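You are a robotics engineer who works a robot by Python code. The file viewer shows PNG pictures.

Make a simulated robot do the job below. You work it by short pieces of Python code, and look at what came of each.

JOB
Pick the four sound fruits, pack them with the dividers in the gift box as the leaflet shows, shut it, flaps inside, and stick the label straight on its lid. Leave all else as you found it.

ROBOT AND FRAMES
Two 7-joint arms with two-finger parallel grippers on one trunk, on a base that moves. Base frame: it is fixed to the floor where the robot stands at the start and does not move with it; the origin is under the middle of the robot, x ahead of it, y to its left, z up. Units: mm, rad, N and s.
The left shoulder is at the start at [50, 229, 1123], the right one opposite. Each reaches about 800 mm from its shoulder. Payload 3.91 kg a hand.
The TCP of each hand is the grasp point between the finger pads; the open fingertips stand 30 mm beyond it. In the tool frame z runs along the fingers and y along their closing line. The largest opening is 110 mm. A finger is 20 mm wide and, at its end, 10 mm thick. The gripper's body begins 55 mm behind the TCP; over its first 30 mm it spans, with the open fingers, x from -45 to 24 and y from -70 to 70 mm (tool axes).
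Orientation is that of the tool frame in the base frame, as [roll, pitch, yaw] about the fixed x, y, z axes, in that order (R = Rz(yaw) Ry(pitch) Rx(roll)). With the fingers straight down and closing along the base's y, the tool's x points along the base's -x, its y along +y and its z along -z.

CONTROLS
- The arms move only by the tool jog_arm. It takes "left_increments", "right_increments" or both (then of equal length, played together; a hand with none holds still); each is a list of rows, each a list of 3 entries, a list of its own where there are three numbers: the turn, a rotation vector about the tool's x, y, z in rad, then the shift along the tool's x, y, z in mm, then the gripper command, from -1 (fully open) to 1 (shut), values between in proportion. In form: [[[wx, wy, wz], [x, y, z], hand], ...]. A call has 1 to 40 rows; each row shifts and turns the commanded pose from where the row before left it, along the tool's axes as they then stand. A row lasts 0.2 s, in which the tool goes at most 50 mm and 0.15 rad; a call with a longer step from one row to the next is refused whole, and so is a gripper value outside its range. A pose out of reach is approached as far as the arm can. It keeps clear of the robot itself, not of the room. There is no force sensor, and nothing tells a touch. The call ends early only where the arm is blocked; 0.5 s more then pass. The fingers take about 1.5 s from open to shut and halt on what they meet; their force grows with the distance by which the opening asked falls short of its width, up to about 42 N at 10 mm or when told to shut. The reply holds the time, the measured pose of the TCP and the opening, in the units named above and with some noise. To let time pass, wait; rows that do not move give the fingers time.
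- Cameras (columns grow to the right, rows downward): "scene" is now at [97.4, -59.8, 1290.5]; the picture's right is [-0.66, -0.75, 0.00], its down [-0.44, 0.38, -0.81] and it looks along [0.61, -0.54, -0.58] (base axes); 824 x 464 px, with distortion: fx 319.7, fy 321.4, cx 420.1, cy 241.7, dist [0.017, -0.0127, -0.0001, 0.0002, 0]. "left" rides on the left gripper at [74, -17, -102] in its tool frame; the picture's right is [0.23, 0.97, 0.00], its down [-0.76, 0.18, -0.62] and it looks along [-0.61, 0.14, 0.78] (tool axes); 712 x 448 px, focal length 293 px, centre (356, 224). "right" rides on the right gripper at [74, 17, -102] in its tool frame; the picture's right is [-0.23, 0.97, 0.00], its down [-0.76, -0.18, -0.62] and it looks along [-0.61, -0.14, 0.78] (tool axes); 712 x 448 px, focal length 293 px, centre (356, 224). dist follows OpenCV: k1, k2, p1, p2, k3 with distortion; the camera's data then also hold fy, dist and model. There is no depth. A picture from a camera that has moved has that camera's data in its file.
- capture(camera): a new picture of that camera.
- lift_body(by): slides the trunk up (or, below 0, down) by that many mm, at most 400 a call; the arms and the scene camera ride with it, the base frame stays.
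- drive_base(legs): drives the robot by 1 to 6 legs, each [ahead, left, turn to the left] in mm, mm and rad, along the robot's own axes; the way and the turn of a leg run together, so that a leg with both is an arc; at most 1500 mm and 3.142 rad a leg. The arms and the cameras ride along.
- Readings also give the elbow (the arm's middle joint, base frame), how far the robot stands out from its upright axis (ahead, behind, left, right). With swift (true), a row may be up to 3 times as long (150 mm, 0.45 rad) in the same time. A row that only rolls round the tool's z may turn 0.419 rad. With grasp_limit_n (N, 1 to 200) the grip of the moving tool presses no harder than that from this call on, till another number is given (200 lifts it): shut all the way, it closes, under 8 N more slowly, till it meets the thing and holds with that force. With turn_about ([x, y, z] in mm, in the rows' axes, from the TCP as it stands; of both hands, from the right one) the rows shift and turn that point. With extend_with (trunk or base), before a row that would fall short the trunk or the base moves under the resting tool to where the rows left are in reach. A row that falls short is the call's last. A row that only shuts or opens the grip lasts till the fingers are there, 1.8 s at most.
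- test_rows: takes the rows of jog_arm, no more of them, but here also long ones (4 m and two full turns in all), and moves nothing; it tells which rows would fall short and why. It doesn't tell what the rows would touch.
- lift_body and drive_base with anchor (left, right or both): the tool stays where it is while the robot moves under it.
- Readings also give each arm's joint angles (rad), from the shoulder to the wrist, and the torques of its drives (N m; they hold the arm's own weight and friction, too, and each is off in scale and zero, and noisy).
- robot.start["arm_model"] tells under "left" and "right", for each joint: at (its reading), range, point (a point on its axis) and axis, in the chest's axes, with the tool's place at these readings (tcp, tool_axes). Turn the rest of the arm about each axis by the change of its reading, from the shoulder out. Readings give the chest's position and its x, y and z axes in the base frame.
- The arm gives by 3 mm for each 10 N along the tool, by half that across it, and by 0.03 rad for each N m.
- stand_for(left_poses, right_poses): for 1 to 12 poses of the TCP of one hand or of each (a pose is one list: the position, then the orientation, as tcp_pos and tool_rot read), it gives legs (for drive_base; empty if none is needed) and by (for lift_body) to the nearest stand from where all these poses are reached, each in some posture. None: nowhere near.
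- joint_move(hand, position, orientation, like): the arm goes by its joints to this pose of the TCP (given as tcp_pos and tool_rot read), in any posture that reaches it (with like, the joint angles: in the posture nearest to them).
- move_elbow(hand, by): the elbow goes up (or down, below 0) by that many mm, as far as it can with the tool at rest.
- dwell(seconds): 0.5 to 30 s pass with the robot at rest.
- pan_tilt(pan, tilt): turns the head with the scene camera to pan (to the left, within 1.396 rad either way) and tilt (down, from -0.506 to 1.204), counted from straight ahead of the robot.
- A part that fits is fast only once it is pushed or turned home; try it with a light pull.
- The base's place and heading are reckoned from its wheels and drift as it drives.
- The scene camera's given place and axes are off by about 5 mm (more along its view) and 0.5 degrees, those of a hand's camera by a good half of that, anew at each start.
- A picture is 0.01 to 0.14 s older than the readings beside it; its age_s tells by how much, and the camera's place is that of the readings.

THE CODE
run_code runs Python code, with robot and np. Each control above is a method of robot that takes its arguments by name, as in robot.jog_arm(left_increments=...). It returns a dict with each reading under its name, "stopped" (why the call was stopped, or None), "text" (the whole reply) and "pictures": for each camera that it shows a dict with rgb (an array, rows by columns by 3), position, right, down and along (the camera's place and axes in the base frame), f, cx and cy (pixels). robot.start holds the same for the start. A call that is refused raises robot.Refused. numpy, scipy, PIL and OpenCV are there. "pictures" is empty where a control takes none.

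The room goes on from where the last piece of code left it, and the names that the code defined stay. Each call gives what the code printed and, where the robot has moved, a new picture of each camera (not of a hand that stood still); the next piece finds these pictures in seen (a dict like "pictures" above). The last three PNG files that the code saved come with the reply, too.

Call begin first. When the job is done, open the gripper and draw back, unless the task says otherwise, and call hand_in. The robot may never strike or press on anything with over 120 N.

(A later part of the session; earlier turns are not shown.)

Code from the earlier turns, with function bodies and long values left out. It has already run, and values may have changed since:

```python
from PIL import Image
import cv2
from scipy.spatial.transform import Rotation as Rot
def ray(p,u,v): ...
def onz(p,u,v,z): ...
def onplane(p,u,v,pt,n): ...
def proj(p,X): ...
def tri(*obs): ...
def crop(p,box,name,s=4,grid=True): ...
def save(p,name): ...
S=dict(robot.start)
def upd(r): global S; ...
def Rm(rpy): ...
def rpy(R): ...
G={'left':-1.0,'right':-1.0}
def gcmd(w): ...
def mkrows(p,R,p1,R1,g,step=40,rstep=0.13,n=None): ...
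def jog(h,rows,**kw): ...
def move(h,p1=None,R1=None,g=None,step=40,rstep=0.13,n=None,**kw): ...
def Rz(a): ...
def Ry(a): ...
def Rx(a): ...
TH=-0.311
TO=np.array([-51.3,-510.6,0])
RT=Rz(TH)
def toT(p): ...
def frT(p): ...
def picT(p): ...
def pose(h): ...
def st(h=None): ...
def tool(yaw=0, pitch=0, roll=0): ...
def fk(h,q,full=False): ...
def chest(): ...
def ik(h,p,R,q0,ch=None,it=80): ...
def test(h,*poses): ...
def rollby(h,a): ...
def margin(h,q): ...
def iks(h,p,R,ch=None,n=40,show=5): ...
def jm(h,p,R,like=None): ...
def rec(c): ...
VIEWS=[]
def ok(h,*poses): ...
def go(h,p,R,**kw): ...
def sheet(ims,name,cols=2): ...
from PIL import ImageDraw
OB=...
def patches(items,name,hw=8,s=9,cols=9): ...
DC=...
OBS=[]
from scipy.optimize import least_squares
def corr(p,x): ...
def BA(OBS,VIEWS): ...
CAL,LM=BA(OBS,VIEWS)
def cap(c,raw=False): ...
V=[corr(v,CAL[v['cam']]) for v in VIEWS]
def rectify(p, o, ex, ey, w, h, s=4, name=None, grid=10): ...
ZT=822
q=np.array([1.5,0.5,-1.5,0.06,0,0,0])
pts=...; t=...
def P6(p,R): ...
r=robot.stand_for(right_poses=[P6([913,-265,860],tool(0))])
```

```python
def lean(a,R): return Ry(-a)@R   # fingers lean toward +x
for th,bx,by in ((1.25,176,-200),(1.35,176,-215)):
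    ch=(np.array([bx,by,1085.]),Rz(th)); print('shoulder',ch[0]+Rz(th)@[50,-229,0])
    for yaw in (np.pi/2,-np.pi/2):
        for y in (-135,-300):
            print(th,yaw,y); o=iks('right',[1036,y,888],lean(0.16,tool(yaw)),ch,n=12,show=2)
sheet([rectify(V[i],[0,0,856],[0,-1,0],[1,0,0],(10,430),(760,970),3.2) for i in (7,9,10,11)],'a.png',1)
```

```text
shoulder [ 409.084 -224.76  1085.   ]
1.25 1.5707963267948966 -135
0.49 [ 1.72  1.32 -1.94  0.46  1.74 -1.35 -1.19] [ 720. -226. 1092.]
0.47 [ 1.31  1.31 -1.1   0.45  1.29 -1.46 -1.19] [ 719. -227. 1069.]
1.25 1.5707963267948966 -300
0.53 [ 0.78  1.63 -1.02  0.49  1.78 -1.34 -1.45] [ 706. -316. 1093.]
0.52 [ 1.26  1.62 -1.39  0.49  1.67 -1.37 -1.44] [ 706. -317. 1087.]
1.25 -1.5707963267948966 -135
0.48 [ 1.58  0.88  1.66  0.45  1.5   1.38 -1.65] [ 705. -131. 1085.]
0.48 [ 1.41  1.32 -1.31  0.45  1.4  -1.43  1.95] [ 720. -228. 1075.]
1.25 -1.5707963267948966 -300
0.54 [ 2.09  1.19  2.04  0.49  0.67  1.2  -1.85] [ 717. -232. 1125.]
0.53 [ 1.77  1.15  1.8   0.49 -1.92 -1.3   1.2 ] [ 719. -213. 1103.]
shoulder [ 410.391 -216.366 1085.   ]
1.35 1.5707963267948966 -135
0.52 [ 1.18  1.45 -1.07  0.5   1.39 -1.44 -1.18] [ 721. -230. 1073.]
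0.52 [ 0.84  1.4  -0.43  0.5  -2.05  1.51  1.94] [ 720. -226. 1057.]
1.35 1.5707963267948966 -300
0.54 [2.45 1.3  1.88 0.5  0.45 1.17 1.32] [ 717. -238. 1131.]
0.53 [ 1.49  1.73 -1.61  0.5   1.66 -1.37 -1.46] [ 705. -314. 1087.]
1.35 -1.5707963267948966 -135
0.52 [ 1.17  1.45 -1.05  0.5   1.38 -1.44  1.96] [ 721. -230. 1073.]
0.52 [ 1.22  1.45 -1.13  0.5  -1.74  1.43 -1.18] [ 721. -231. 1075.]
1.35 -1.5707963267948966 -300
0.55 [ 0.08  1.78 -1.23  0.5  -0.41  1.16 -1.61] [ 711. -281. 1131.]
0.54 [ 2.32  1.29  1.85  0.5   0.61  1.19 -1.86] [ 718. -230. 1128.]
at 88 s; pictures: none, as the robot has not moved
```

View /workdir/runs/start0/a.png

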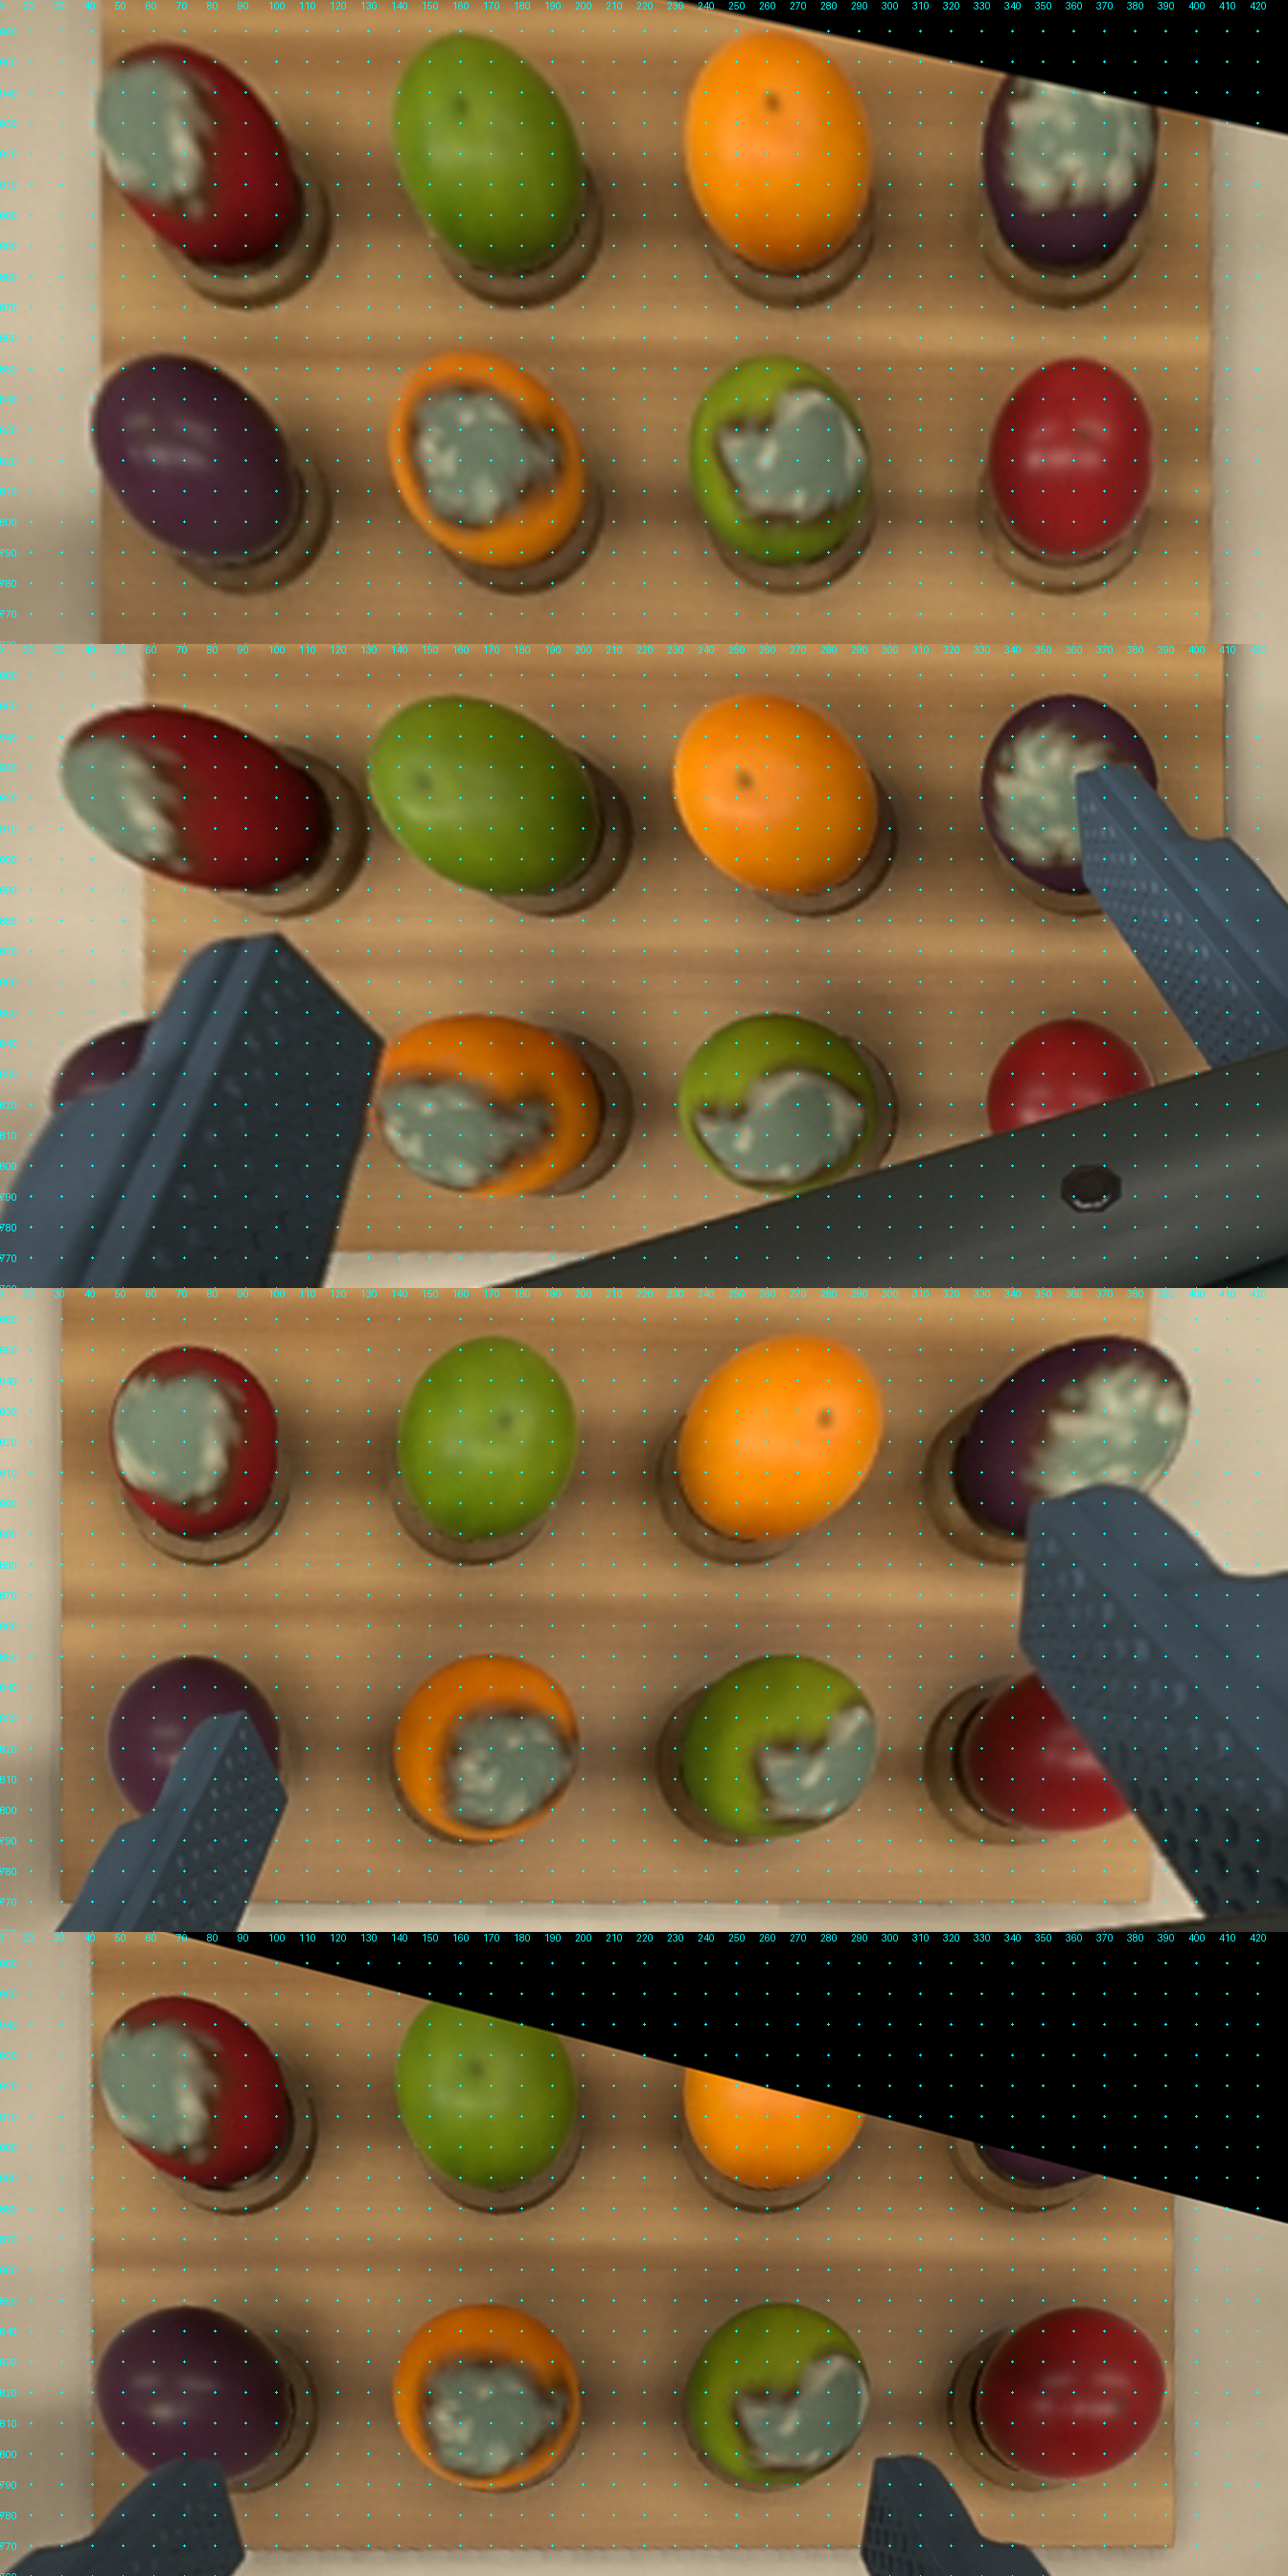

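```python
def grip(h,w,n=1,**kw):
    g=gcmd(w) if w>0 else 1.0
    r=jog(h,[[[0,0,0],[0,0,0],g]]*n,**kw); return S[h+'_grip_width']
print(grip('right',12))
ims=[]
for R in (tool(np.pi/2,1.2,np.pi),tool(np.pi/2,1.2,np.pi/2)):
    if go('right',[520,60,1130],R):
        upd(robot.dwell(seconds=0.5)); st('right'); a=cap('scene'); p,Rr=pose('right')
        n=p-a['position']; ax=1 if abs(n@Rr[:,0])>abs(n@Rr[:,1]) else 0
        print('axis',ax,n@Rr/np.linalg.norm(n))
        ims.append(rectify(a,p,Rr[:,2],Rr[:,ax],(-260,50),(-110,130),3.5))
sheet(ims,'a.png',1)
```

```text
11.9
move err right [-1.4   -2.231 -4.   ] 0.008
right [ 518.8   57.8 1125.9] z [ 0.001  0.929 -0.369] y [ 1.    -0.     0.002] w 11.9 q [ 0.72  0.45 -0.81  2.02 -1.67  1.   -0.5 ] el [ 382. -349. 1061.]
t 92.7 base [136.    1.4] 0.002 chest [ 134.    3. 1265.] stopped None
axis 0 [-0.62   0.671  0.405]
right [ 521.1   59.9 1131.2] z [ 0.001  0.934 -0.358] y [-0.006  0.358  0.934] w 11.9 q [ 0.78  0.48 -0.86  2.02 -1.64  0.94 -2.06] el [ 388. -358. 1071.]
t 96.2 base [136.    1.4] 0.002 chest [ 134.    3. 1265.] stopped None
axis 1 [-0.678 -0.617  0.4  ]
at 96 s; pictures: scene, right, a.png
```

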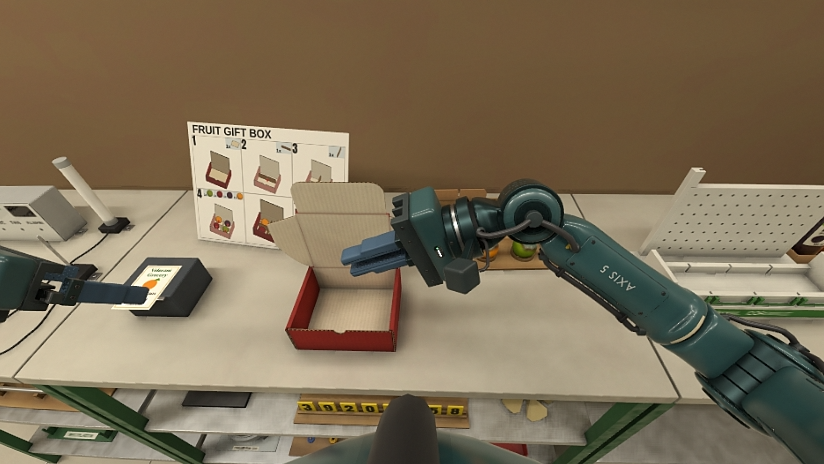

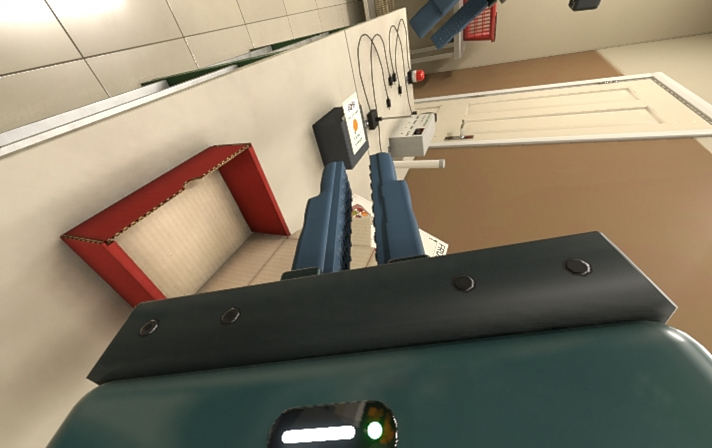

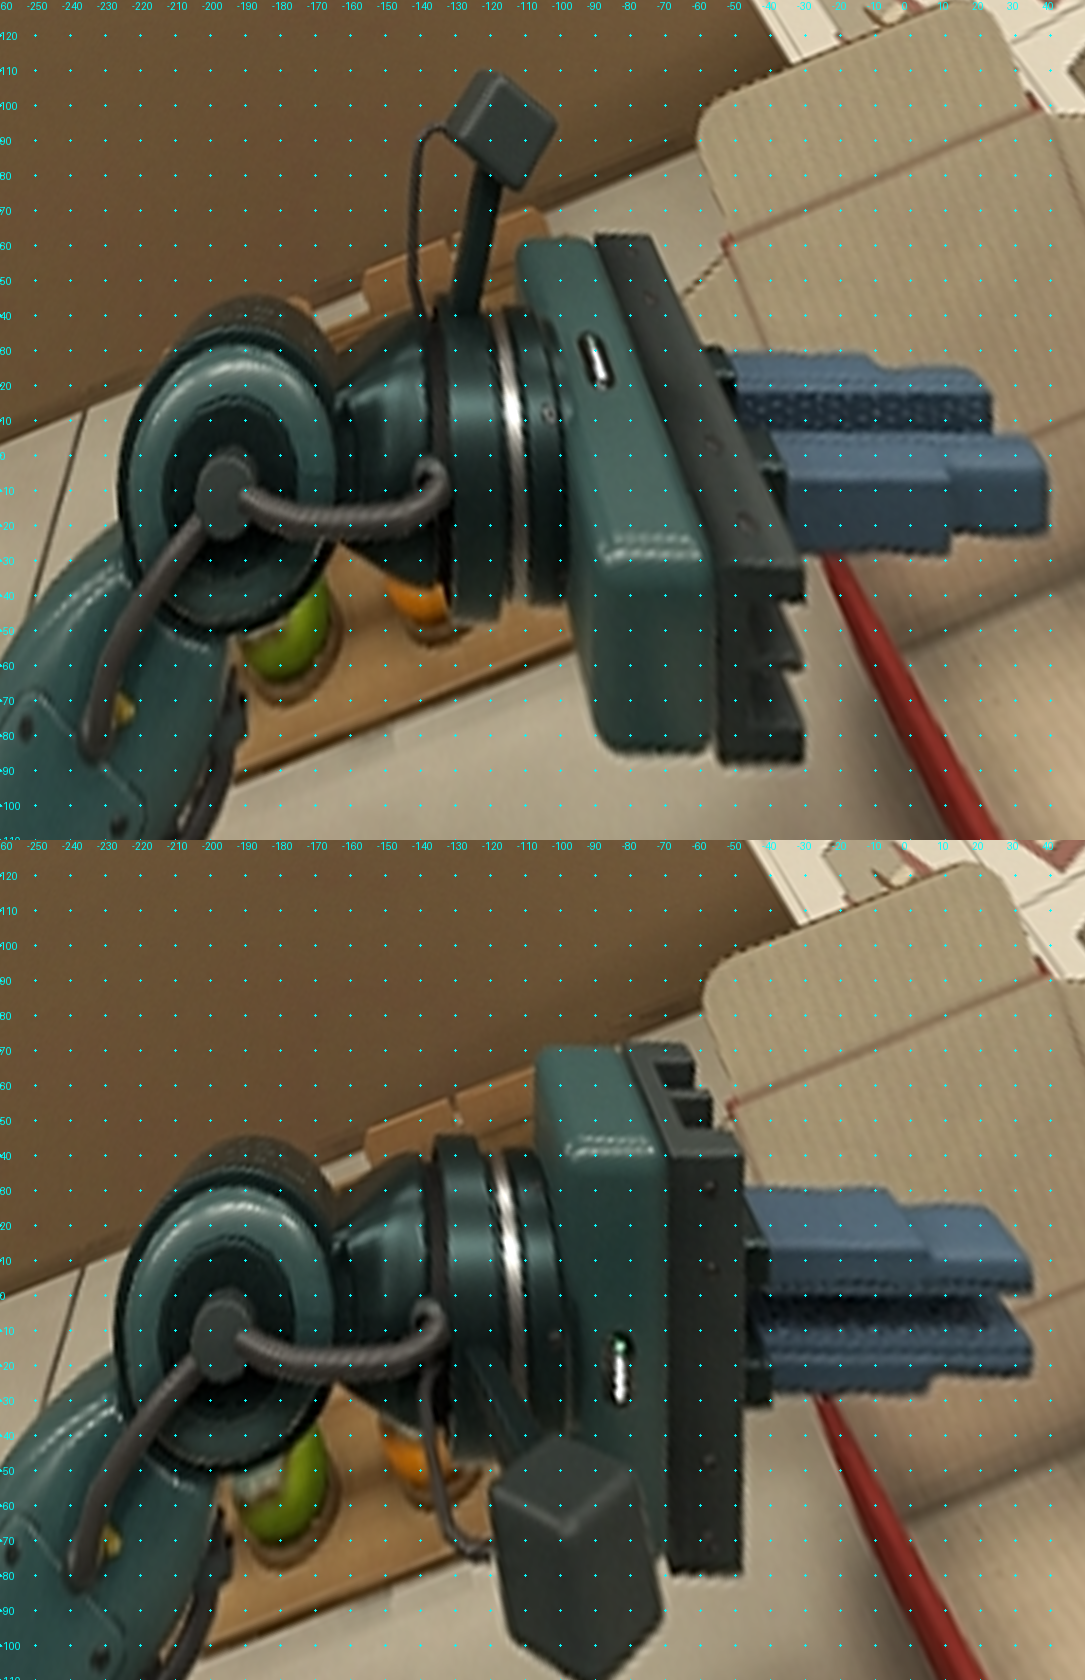

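```python
go('right',[500,-330,1200],tool(0.3,0.5,np.pi))
go('left',[450,380,1180],tool(-0.3,0.5,np.pi))
def base():
    b=S['robot x, y, heading']; return np.r_[toT([b[0],b[1],0])[:2],b[2]-TH]
def drive_to(x,y,th=None,turn_first=False,**kw):
    b=base(); legs=[]
    dth=0 if th is None else th-b[2]
    h=b[2]+(dth if turn_first else 0)
    d=Rz(-h)@np.array([x-b[0],y-b[1],0])
    if turn_first and abs(dth)>0.005: legs.append([0,0,float(dth)])
    if np.linalg.norm(d)>2: legs.append([float(d[0]),float(d[1]),0])
    if not turn_first and abs(dth)>0.005: legs.append([0,0,float(dth)])
    t0=S['t']; r=upd(robot.drive_base(legs=legs,**kw)); print('drive',np.round(legs,3).tolist(),'->',base(),'dt',round(S['t']-t0,1),r['stopped'])
    return r
drive_to(120,-205,1.3); st(); print(S['stands out'])
r=upd(robot.pan_tilt(pan=-0.9,tilt=0.75))
```

```text
right hand would fall short: row 1 (row 1: joint 4 at its end (1 is at the shoulder); short by 220.0 mm and 1.449 rad; another posture of the arm reaches the last pose; with extend_with the robot looks for a place from which the rows are in reach)
drive [[-16.413, -206.352, 0.0], [0.0, 0.0, 1.298]] -> [ 118.596 -208.511    1.251] dt 5.4 None
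left [-142.7  216.2 1178.2] z [ 0.277  0.395 -0.876] y [ 0.815 -0.58  -0.004] w 109.8 q [ 1.24  1.97 -0.98  2.38 -1.37  1.17  0.18] el [-393.  -85. 1311.]
right [ 184.9  180.1 1132.3] z [-0.885  0.295 -0.36 ] y [-0.344  0.108  0.933] w 11.9 q [ 0.78  0.48 -0.86  2.01 -1.64  0.94 -2.06] el [ 539.  -78. 1072.]
t 102.5 base [ 118.6 -208.5] 1.251 chest [ 117. -206. 1265.] stopped None
[433.0, 295.0, 588.0, 428.0]
at 104 s; pictures: scene, right, left
```

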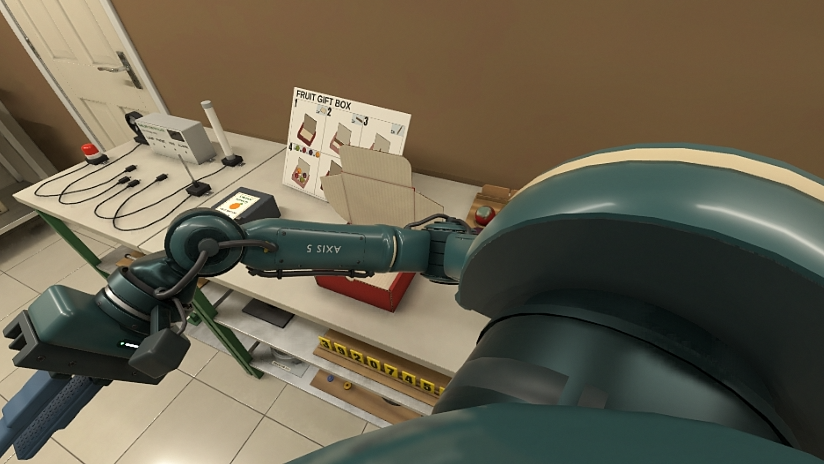

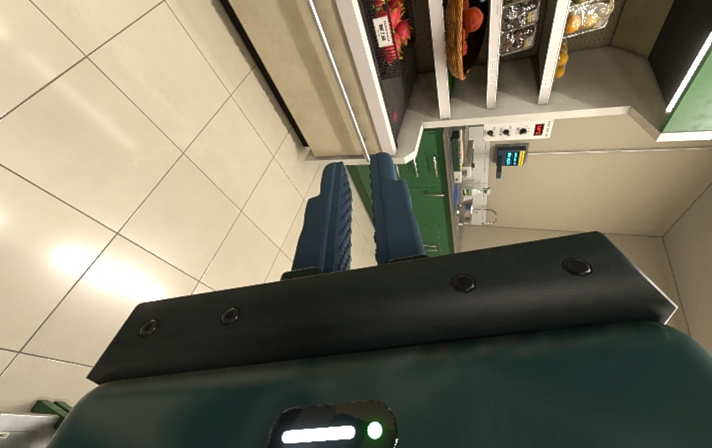

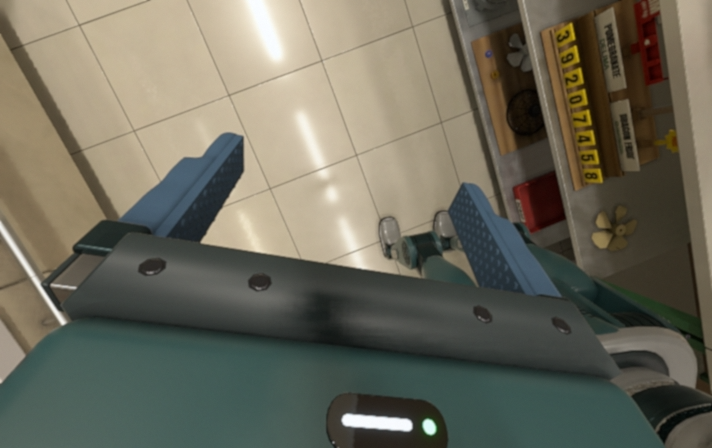

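```python
def go(h,p,R,**kw):
    if not ok(h,(p,R)): raise RuntimeError('not in reach')
    r=move(h,p,R,**kw)
    if r['stopped']: raise RuntimeError('stopped')
    return r
def lmpatch(p,names,name='a.png',hw=12,s=7,cols=7):
    it=[]
    for n in names:
        u,v=proj(p,LM[n]); d=(LM[n]-p['position'])@p['along']
        if d>0 and 0<u<p['rgb'].shape[1] and 0<v<p['rgb'].shape[0]: it.append((p,u,v,n))
    patches(it,name,hw,s,cols); return {n:(u,v) for _,u,v,n in it}
a=cap('scene'); uv=lmpatch(a,['FLb','FRb','BRb','labFL','labFR','labBR','FLt','FRt'])
ch=chest()
o=iks('right',[640,-230,1200],tool(np.pi/2,0),n=25,show=8)
```

```text
0.37 [1.98 0.06 1.29 2.19 1.09 1.53 0.52] [ 476.   22. 1394.]
0.24 [ 1.35  2.34 -1.03  2.19  1.92 -1.78 -0.4 ] [ 510. -492. 1320.]
0.24 [ 1.35  2.34 -1.03  2.19  1.92 -1.78 -0.4 ] [ 510. -492. 1319.]
0.19 [ 1.2   2.41 -1.    2.19 -1.16  1.67  2.7 ] [ 495. -491. 1354.]
0.14 [2.94 0.04 1.81 2.19 0.25 0.88 1.33] [ 402. -176. 1566.]
0.11 [ 1.02  2.5  -0.97  2.19  2.06 -1.51 -0.52] [ 475. -482. 1400.]
0.1 [ 1.03  2.5  -0.97  2.19 -1.08  1.51  2.62] [ 476. -482. 1398.]
0.09 [ 0.96  2.54 -0.97  2.19  2.09 -1.46 -0.55] [ 469. -476. 1415.]
at 104 s; pictures: a.png
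```

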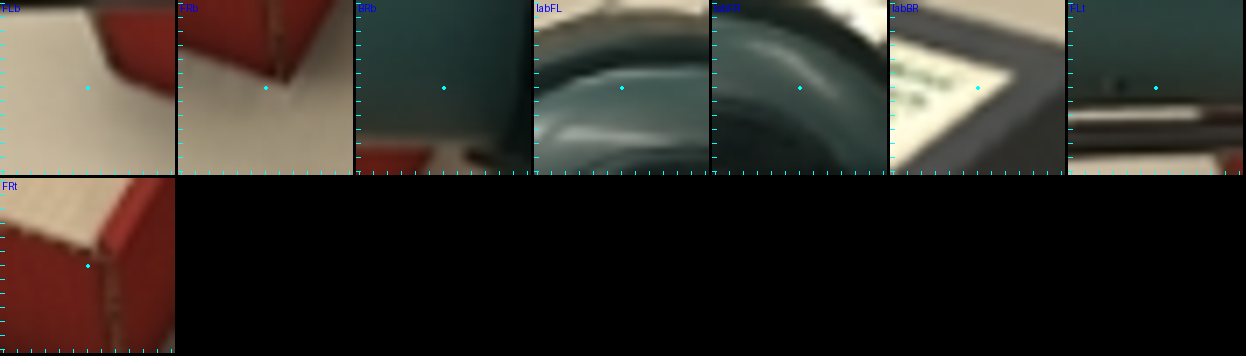

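```python
def shoulder(h):
    c,Rc=chest(); return c+Rc@np.array([50,229 if h=='left' else -229,0])
def path(h,poses,step=40,rstep=0.13,check=True,g=None,**kw):
    if check and not ok(h,*poses): raise RuntimeError('not in reach')
    p,R=pose(h); rows=[]
    for p1,R1 in poses:
        p1=np.array(p1,float); rows+=mkrows(p,R,p1,R1,G[h] if g is None else g,step,rstep); p,R=p1,R1
    r=jog(h,rows,**kw)
    if r['stopped']: raise RuntimeError('stopped')
    p2,R2=pose(h); e=np.linalg.norm(p2-p); er=np.linalg.norm(Rot.from_matrix(R2.T@R).as_rotvec())
    if e>3 or er>0.03: print('path err',h,p2-p,round(er,3))
    return r
sh=shoulder('right'); print(sh)
arc=[(np.r_[sh[:2]+480*np.array([np.cos(b),np.sin(b)]),1210],tool(b-np.pi/2)) for b in (1.75,1.3,0.85,0.4,0.0)]
path('right',arc); st('right')
```

```text
[ 350.633 -230.888 1264.9  ]
right hand would fall short: row 5 (row 5: joint 6 at its end (1 is at the shoulder); short by 153.0 mm and 0.314 rad; another posture of the arm reaches the last pose; with extend_with the robot looks for a place from which the rows are in reach)
Traceback (most recent call last):
  File "code30", line 16, in <module>
    path('right',arc); st('right')
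    ~~~~^^^^^^^^^^^^^
  File "code30", line 5, in path
    if check and not ok(h,*poses): raise RuntimeError('not in reach')
                                   ^^^^^^^^^^^^^^^^^^^^^^^^^^^^^^^^^^
RuntimeError: not in reach
at 104 s; pictures: scene
```

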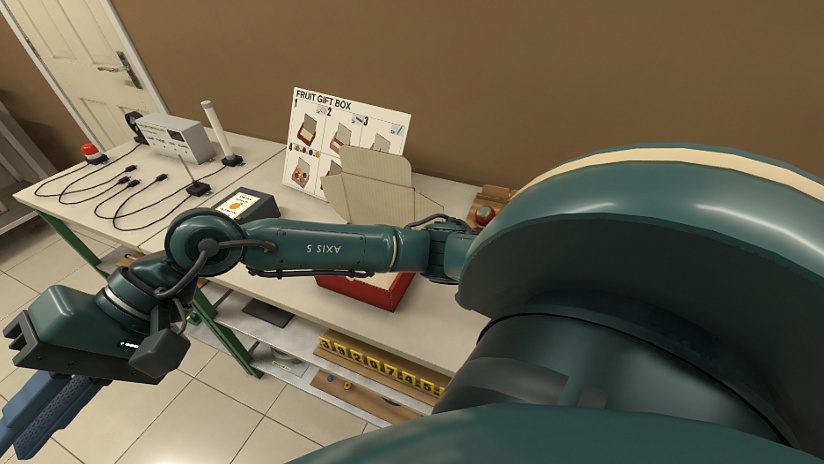

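```python
arc=[(np.r_[sh[:2]+r_*np.array([np.cos(b),np.sin(b)]),z],Rz(b)@lean(0.55,tool(-np.pi/2))) for b,r_,z in ((1.75,560,1200),(1.3,580,1210),(0.85,590,1210),(0.4,590,1210),(0.08,590,1190))]
path('right',arc); st('right')
```

```text
right [ 938.  -181.7 1190.2] z [ 0.521  0.044 -0.852] y [0.85  0.064 0.523] w 11.9 q [ 0.99  1.89 -0.95  1.36 -1.78  1.25 -0.83] el [ 613. -387. 1318.]
t 112.4 base [ 118.6 -208.5] 1.249 chest [ 117. -203. 1264.] stopped None
at 112 s; pictures: scene, right
```

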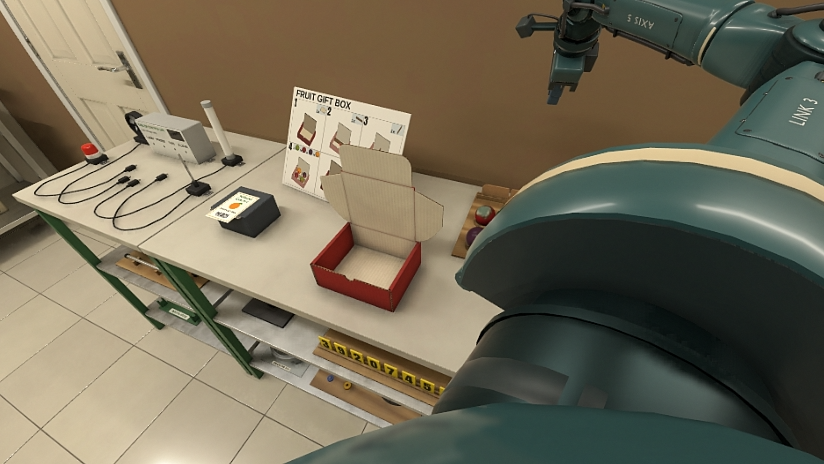

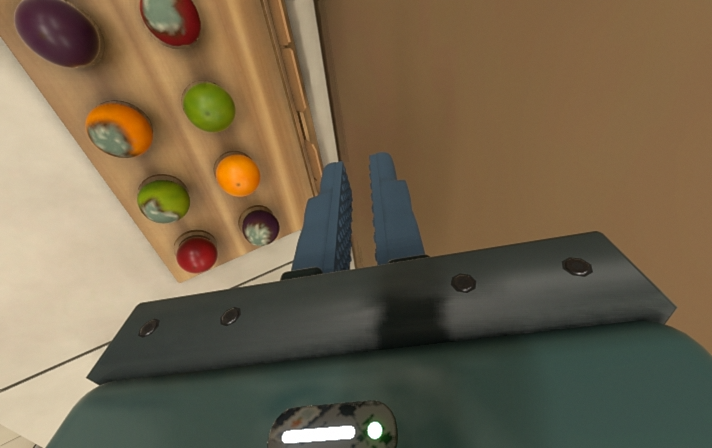

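```python
r=upd(robot.lift_body(by=-150)); st()
upd(robot.dwell(seconds=0.5))
a=cap('scene'); b=cap('right')
uva=lmpatch(a,['FLb','FRb','BRb','labFL','labFR','labBR','FLt','FRt'],'a.png')
uvb=lmpatch(b,['od','ld','trFR','trFL'],'b.png',hw=20,s=5)
```

```text
left [-140.8  215.8 1029.2] z [ 0.278  0.395 -0.876] y [ 0.814 -0.582 -0.004] w 109.8 q [ 1.25  1.97 -0.99  2.38 -1.37  1.18  0.18] el [-393.  -81. 1162.]
right [ 937.6 -181.3 1040.1] z [ 0.521  0.043 -0.852] y [0.85  0.065 0.523] w 11.9 q [ 1.03  1.89 -0.98  1.37 -1.79  1.26 -0.83] el [ 613. -385. 1167.]
t 114.8 base [ 118.6 -208.5] 1.249 chest [ 117. -205. 1115.] stopped None
at 115 s; pictures: scene, right, left, a.png, b.png
```

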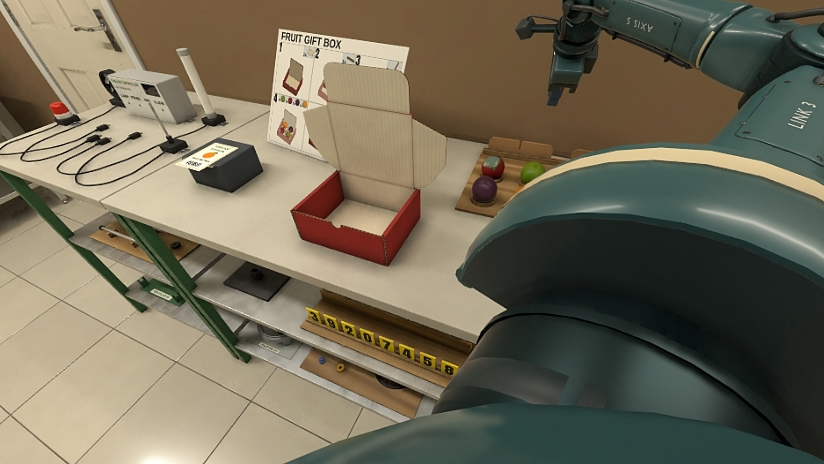

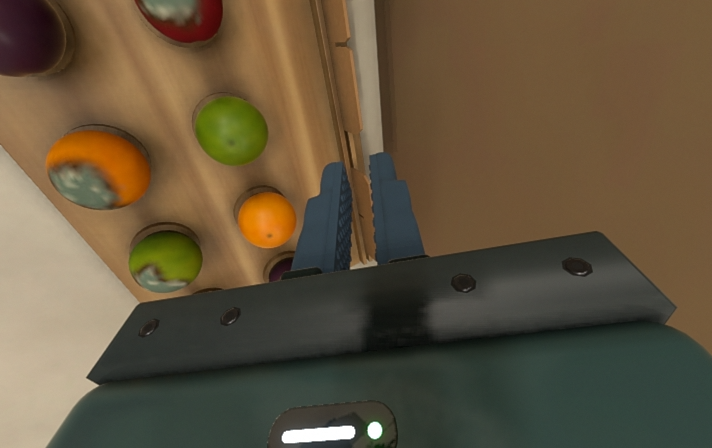

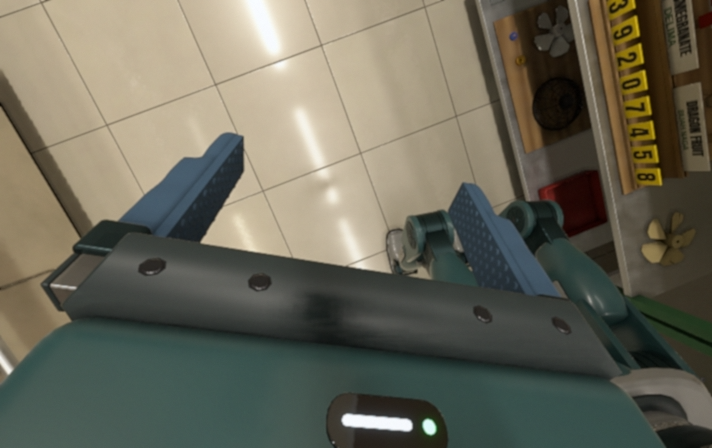

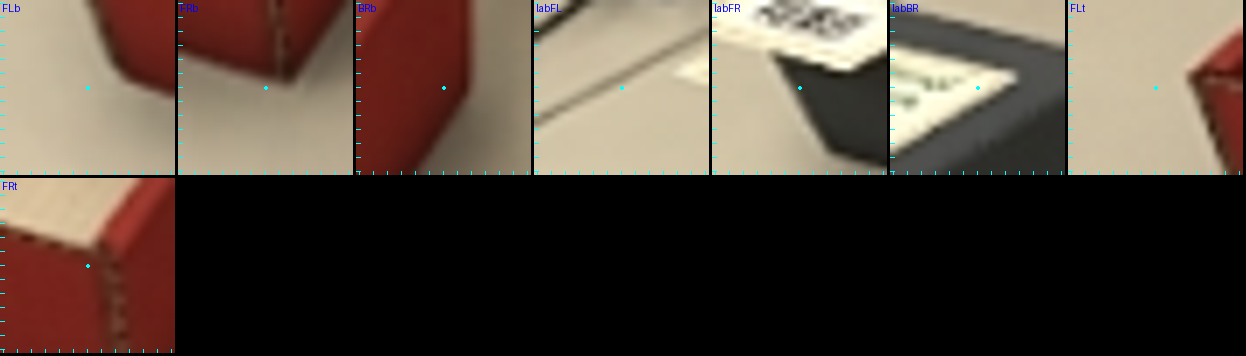

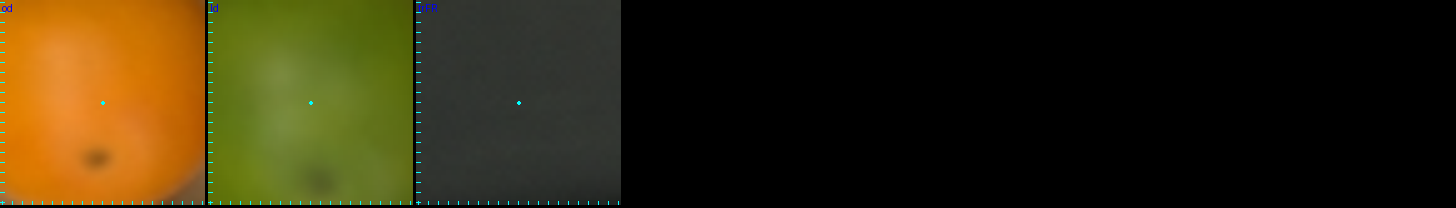

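```python
def movepic(p,x):
    q=dict(p); R=Rz(x[2]); q['position']=R@p['position']+[x[0],x[1],0]
    for k in('right','down','along'): q[k]=R@p[k]
    return q
def reloc(obs,apply=True):
    global TO,TH,RT
    def res(x): return np.ravel([(proj(movepic(p,x),LM[n] if isinstance(n,str) else n)-np.array(uv))*(0.5 if p['cam']=='scene' else 1) for p,n,uv in obs])
    s=least_squares(res,[0,0,0],x_scale=[1,1,.001],loss='soft_l1'); x=s.x
    print('drift',x,'res',s.fun.round(1))
    if apply:
        # T_new = Rz(x2) T_old + t
        TH=TH-x[2]; RT=Rz(TH); TO=TO-RT@np.array([x[0],x[1],0])
    return x
def offs(p,uv,d): return [(p,n,np.array(uv[n])+dd) for n,dd in d.items()]
obs=offs(a,uva,dict(FLb=(5,-1.2),FRb=(3.3,-.7),BRb=(3.6,.4),labFL=(7.3,-2.2),labFR=(7,-2.3),labBR=(6,-1.5),FLt=(4.5,-1.6),FRt=(4,-1.5)))+offs(b,uvb,dict(od=(-1.2,11.1),ld=(1.8,15.3)))
reloc(obs); print(base()); st('right')
```

```text
drift [-0.624 -8.041  0.021] res [-0.7 -0.1 -0.5  0.3 -0.1 -0.1 -0.2 -0.2 -0.4 -0.   0.  -0.1 -0.3  0.1 -0.7  0.7  0.2  0.3  0.4  0.1]
[ 122.412 -213.963    1.27 ]
right [ 940.5 -168.9 1039.6] z [ 0.521  0.052 -0.852] y [0.848 0.085 0.523] w 11.9 q [ 1.03  1.89 -0.98  1.37 -1.79  1.26 -0.83] el [ 620. -379. 1167.]
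t 115.3 base [ 122.4 -214. ] 1.27 chest [ 121. -210. 1115.] stopped None
at 115 s; pictures: none, as the robot has not moved
```

```python
drive_to(170,-205); 
r=upd(robot.lift_body(by=-25)); st('right')
RA=lean(0.17,tool(-np.pi/2))
print(ok('right',([1015,-150,950],RA),([1030,-150,885],RA)))
go('right',[1015,-150,960],RA); upd(robot.dwell(seconds=0.5)); st('right')
b=cap('right'); crop(b,(200,0,520,260),'a.png',4)
```

```text
drive [[22.642, -42.806, 0.0]] -> [ 168.037 -204.242    1.267] dt 1.5 None
right [ 988.  -158.6 1015.3] z [ 0.521  0.053 -0.852] y [0.848 0.084 0.523] w 11.9 q [ 1.03  1.89 -0.98  1.37 -1.79  1.25 -0.82] el [ 669. -374. 1146.]
t 117.7 base [ 168.2 -204.2] 1.267 chest [ 168. -202. 1093.] stopped None
True
right [1014.8 -151.5  960.3] z [ 0.167  0.003 -0.986] y [0.986 0.    0.167] w 11.9 q [ 1.12  1.45 -0.69  0.69 -2.02  1.65 -1.13] el [ 707. -262. 1083.]
t 119.6 base [ 168.2 -204.2] 1.267 chest [ 168. -202. 1093.] stopped None
at 120 s; pictures: scene, right, left, a.png
```

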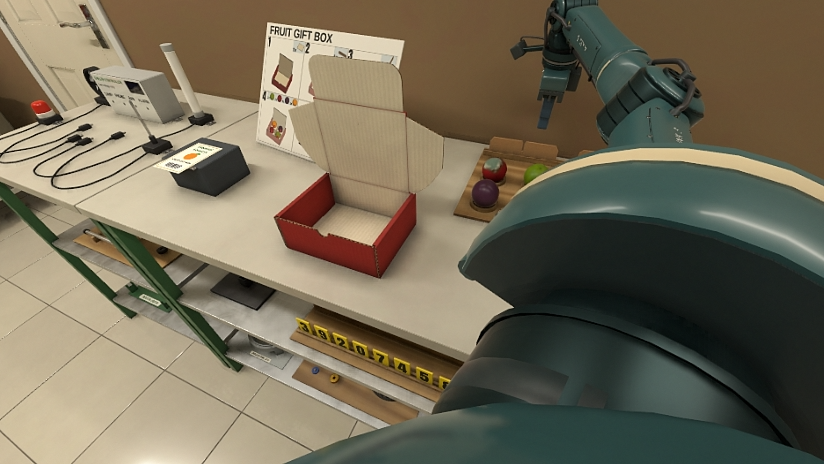

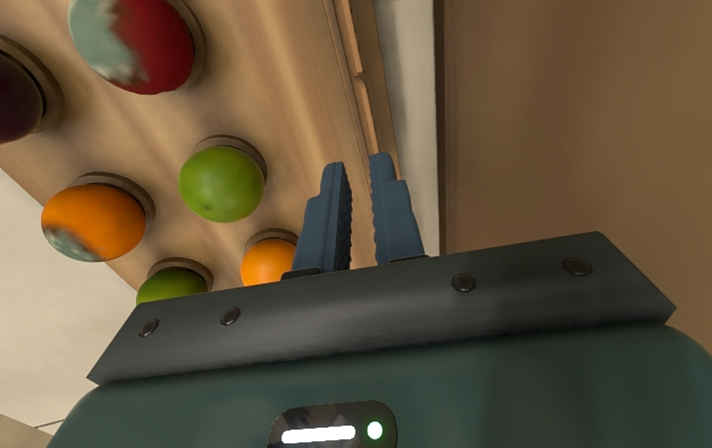

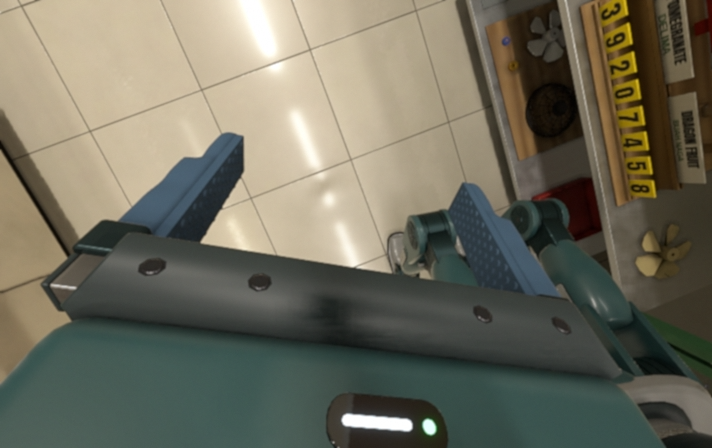

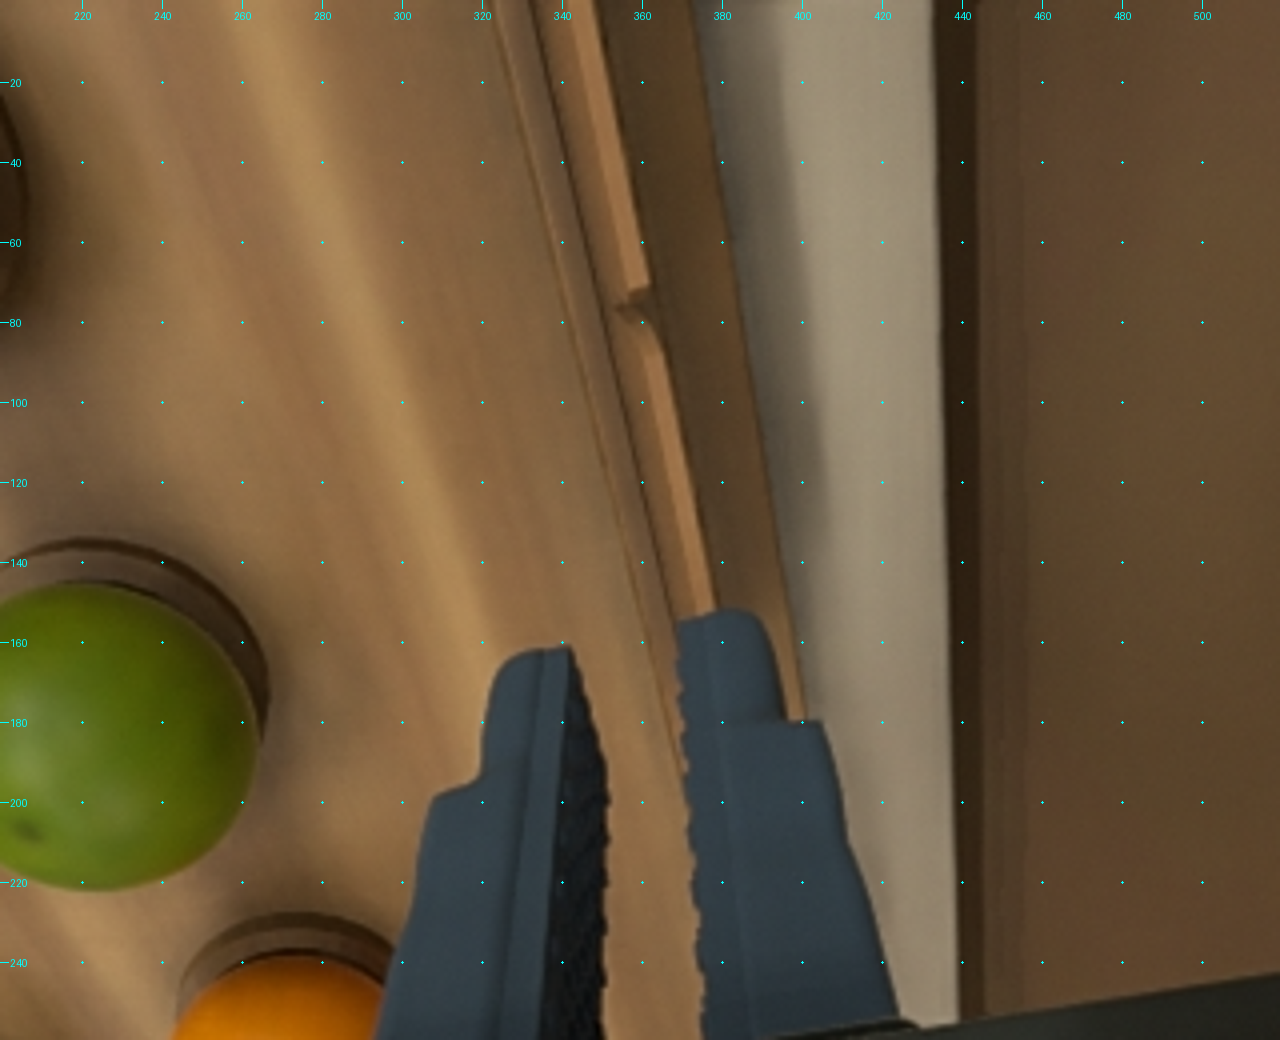

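```python
p,R=pose('right')
for y in (-6,6): print('tip',proj(b,p+R@[10,y,30]),proj(b,p+R@[9,y,30]))
print('ld',onz(b,206,207,LM['ld'][2]),LM['ld'])
for uv in [(343,0),(348.3,0),(357,72),(362,71),(360,85),(365,84),(373.5,153),(378.5,152)]: print(uv,onz(b,*uv,877))
print('table back',onz(b,433,20,822),onz(b,438,240,822))
_=rectify(b,[0,0,877],[0,-1,0],[1,0,0],(60,200),(1000,1100),8,'a.png')
for a_ in (0.17,0.14,0.12,0.10): print(a_,ok('right',([1036-15*np.sin(a_),-135,887],lean(a_,tool(-np.pi/2)))))
```

```text
tip [341.936 159.125] [342.454 160.944]
tip [365.895 153.99 ] [366.317 155.853]
ld [ 915.379 -169.929  880.292] [ 913.35  -169.436  880.292]
(343, 0) [1036.92   -82.109  877.   ]
(348.3, 0) [1039.58   -82.725  877.   ]
(357, 72) [1036.441 -116.069  877.   ]
(362, 71) [1039.408 -116.307  877.   ]
(360, 85) [1036.616 -123.298  877.   ]
(365, 84) [1039.66  -123.547  877.   ]
(373.5, 153) [1036.22  -167.677  877.   ]
(378.5, 152) [1039.734 -168.     877.   ]
table back [1103.913 -108.12   822.   ] [1095.296 -319.321  822.   ]
0.17 True
0.14 True
right hand would fall short: row 1 (row 1: the arm is stretched; short by 11.0 mm and 0.0 rad; no clear posture reaches the last pose from here; it does with the base 0.0 mm ahead and -100.0 to the left; it does with the tool turned by [0.227, -0.471, 0.052] rad about the base axes; with extend_with the robot looks for a place from which the rows are in reach)
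0.12 False
right hand would fall short: row 1 (row 1: the arm is stretched; short by 19.0 mm and 0.017 rad; no clear posture reaches the last pose from here; it does with the base 0.0 mm ahead and -100.0 to the left; it does with the tool turned by [0.227, -0.471, 0.035] rad about the base axes; with extend_with the robot looks for a place from which the rows are in reach)
0.1 False
at 120 s; pictures: scene, a.png
```

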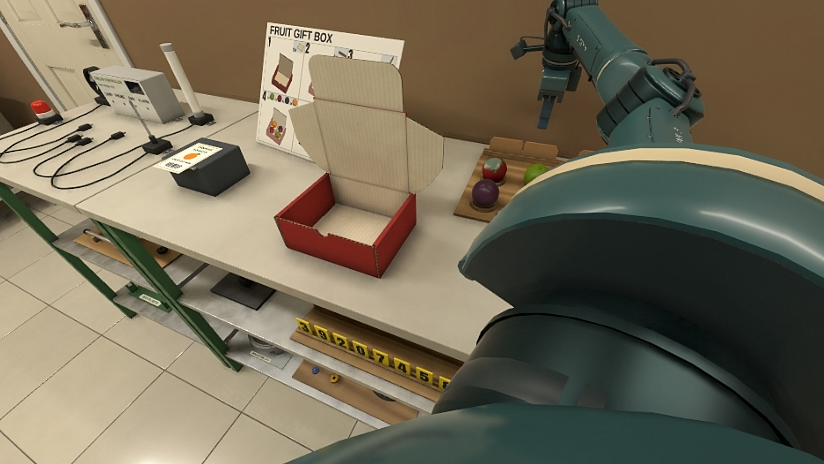

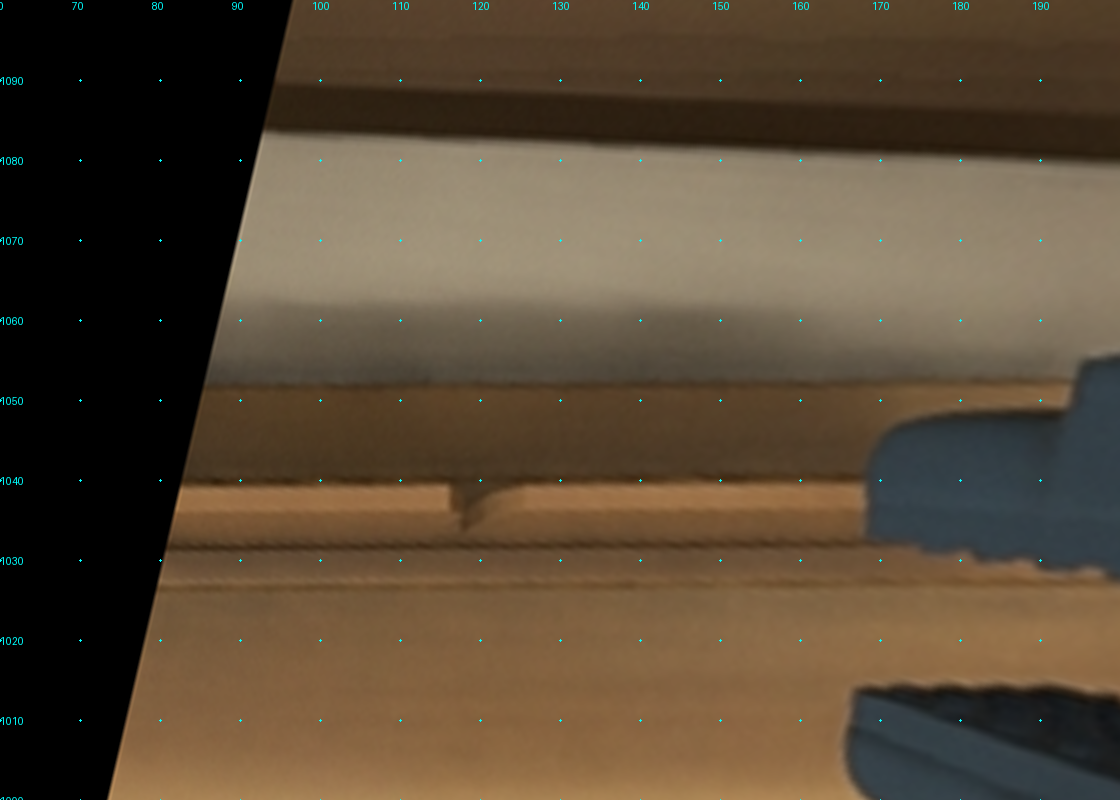

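```python
def fine(h,p1,R1,tol=0.8,it=3,step=25):
    p1=np.array(p1,float)
    for i in range(it):
        p,R=pose(h); e=np.linalg.norm(p-p1); er=np.linalg.norm(Rot.from_matrix(R.T@R1).as_rotvec())
        if e<tol and er<0.006: break
        r=jog(h,mkrows(p,R,p1,R1,G[h],step,0.1))
        if r['stopped']: raise RuntimeError('stopped')
        upd(robot.dwell(seconds=0.5))
    p,R=pose(h); print('fine',h,(p-p1).round(1),Rot.from_matrix(R1@R.T).as_rotvec().round(3),i)
print(grip('right',24))
RA=lean(0.15,tool(-np.pi/2)); PA=np.array([1038,-140,835])-52*RA[:,2]
print(PA,ok('right',(PA-35*RA[:,2],RA),(PA,RA)))
fine('right',PA-35*RA[:,2],RA); st('right')
b=cap('right'); crop(b,(220,40,500,260),'a.png',4)
```

```text
23.5
[1030.229 -140.     886.416] True
fine right [ 1.2  1.5 -0.6] [-0.001  0.002  0.001] 2
right [1026.2 -138.5  920.4] z [ 0.151  0.001 -0.989] y [ 0.989 -0.002  0.151] w 23.5 q [ 1.19  1.32 -0.71  0.49 -2.11  1.57 -1.22] el [ 712. -226. 1075.]
t 124.5 base [ 168.2 -204.2] 1.267 chest [ 168. -202. 1093.] stopped None
at 125 s; pictures: scene, right, a.png
```

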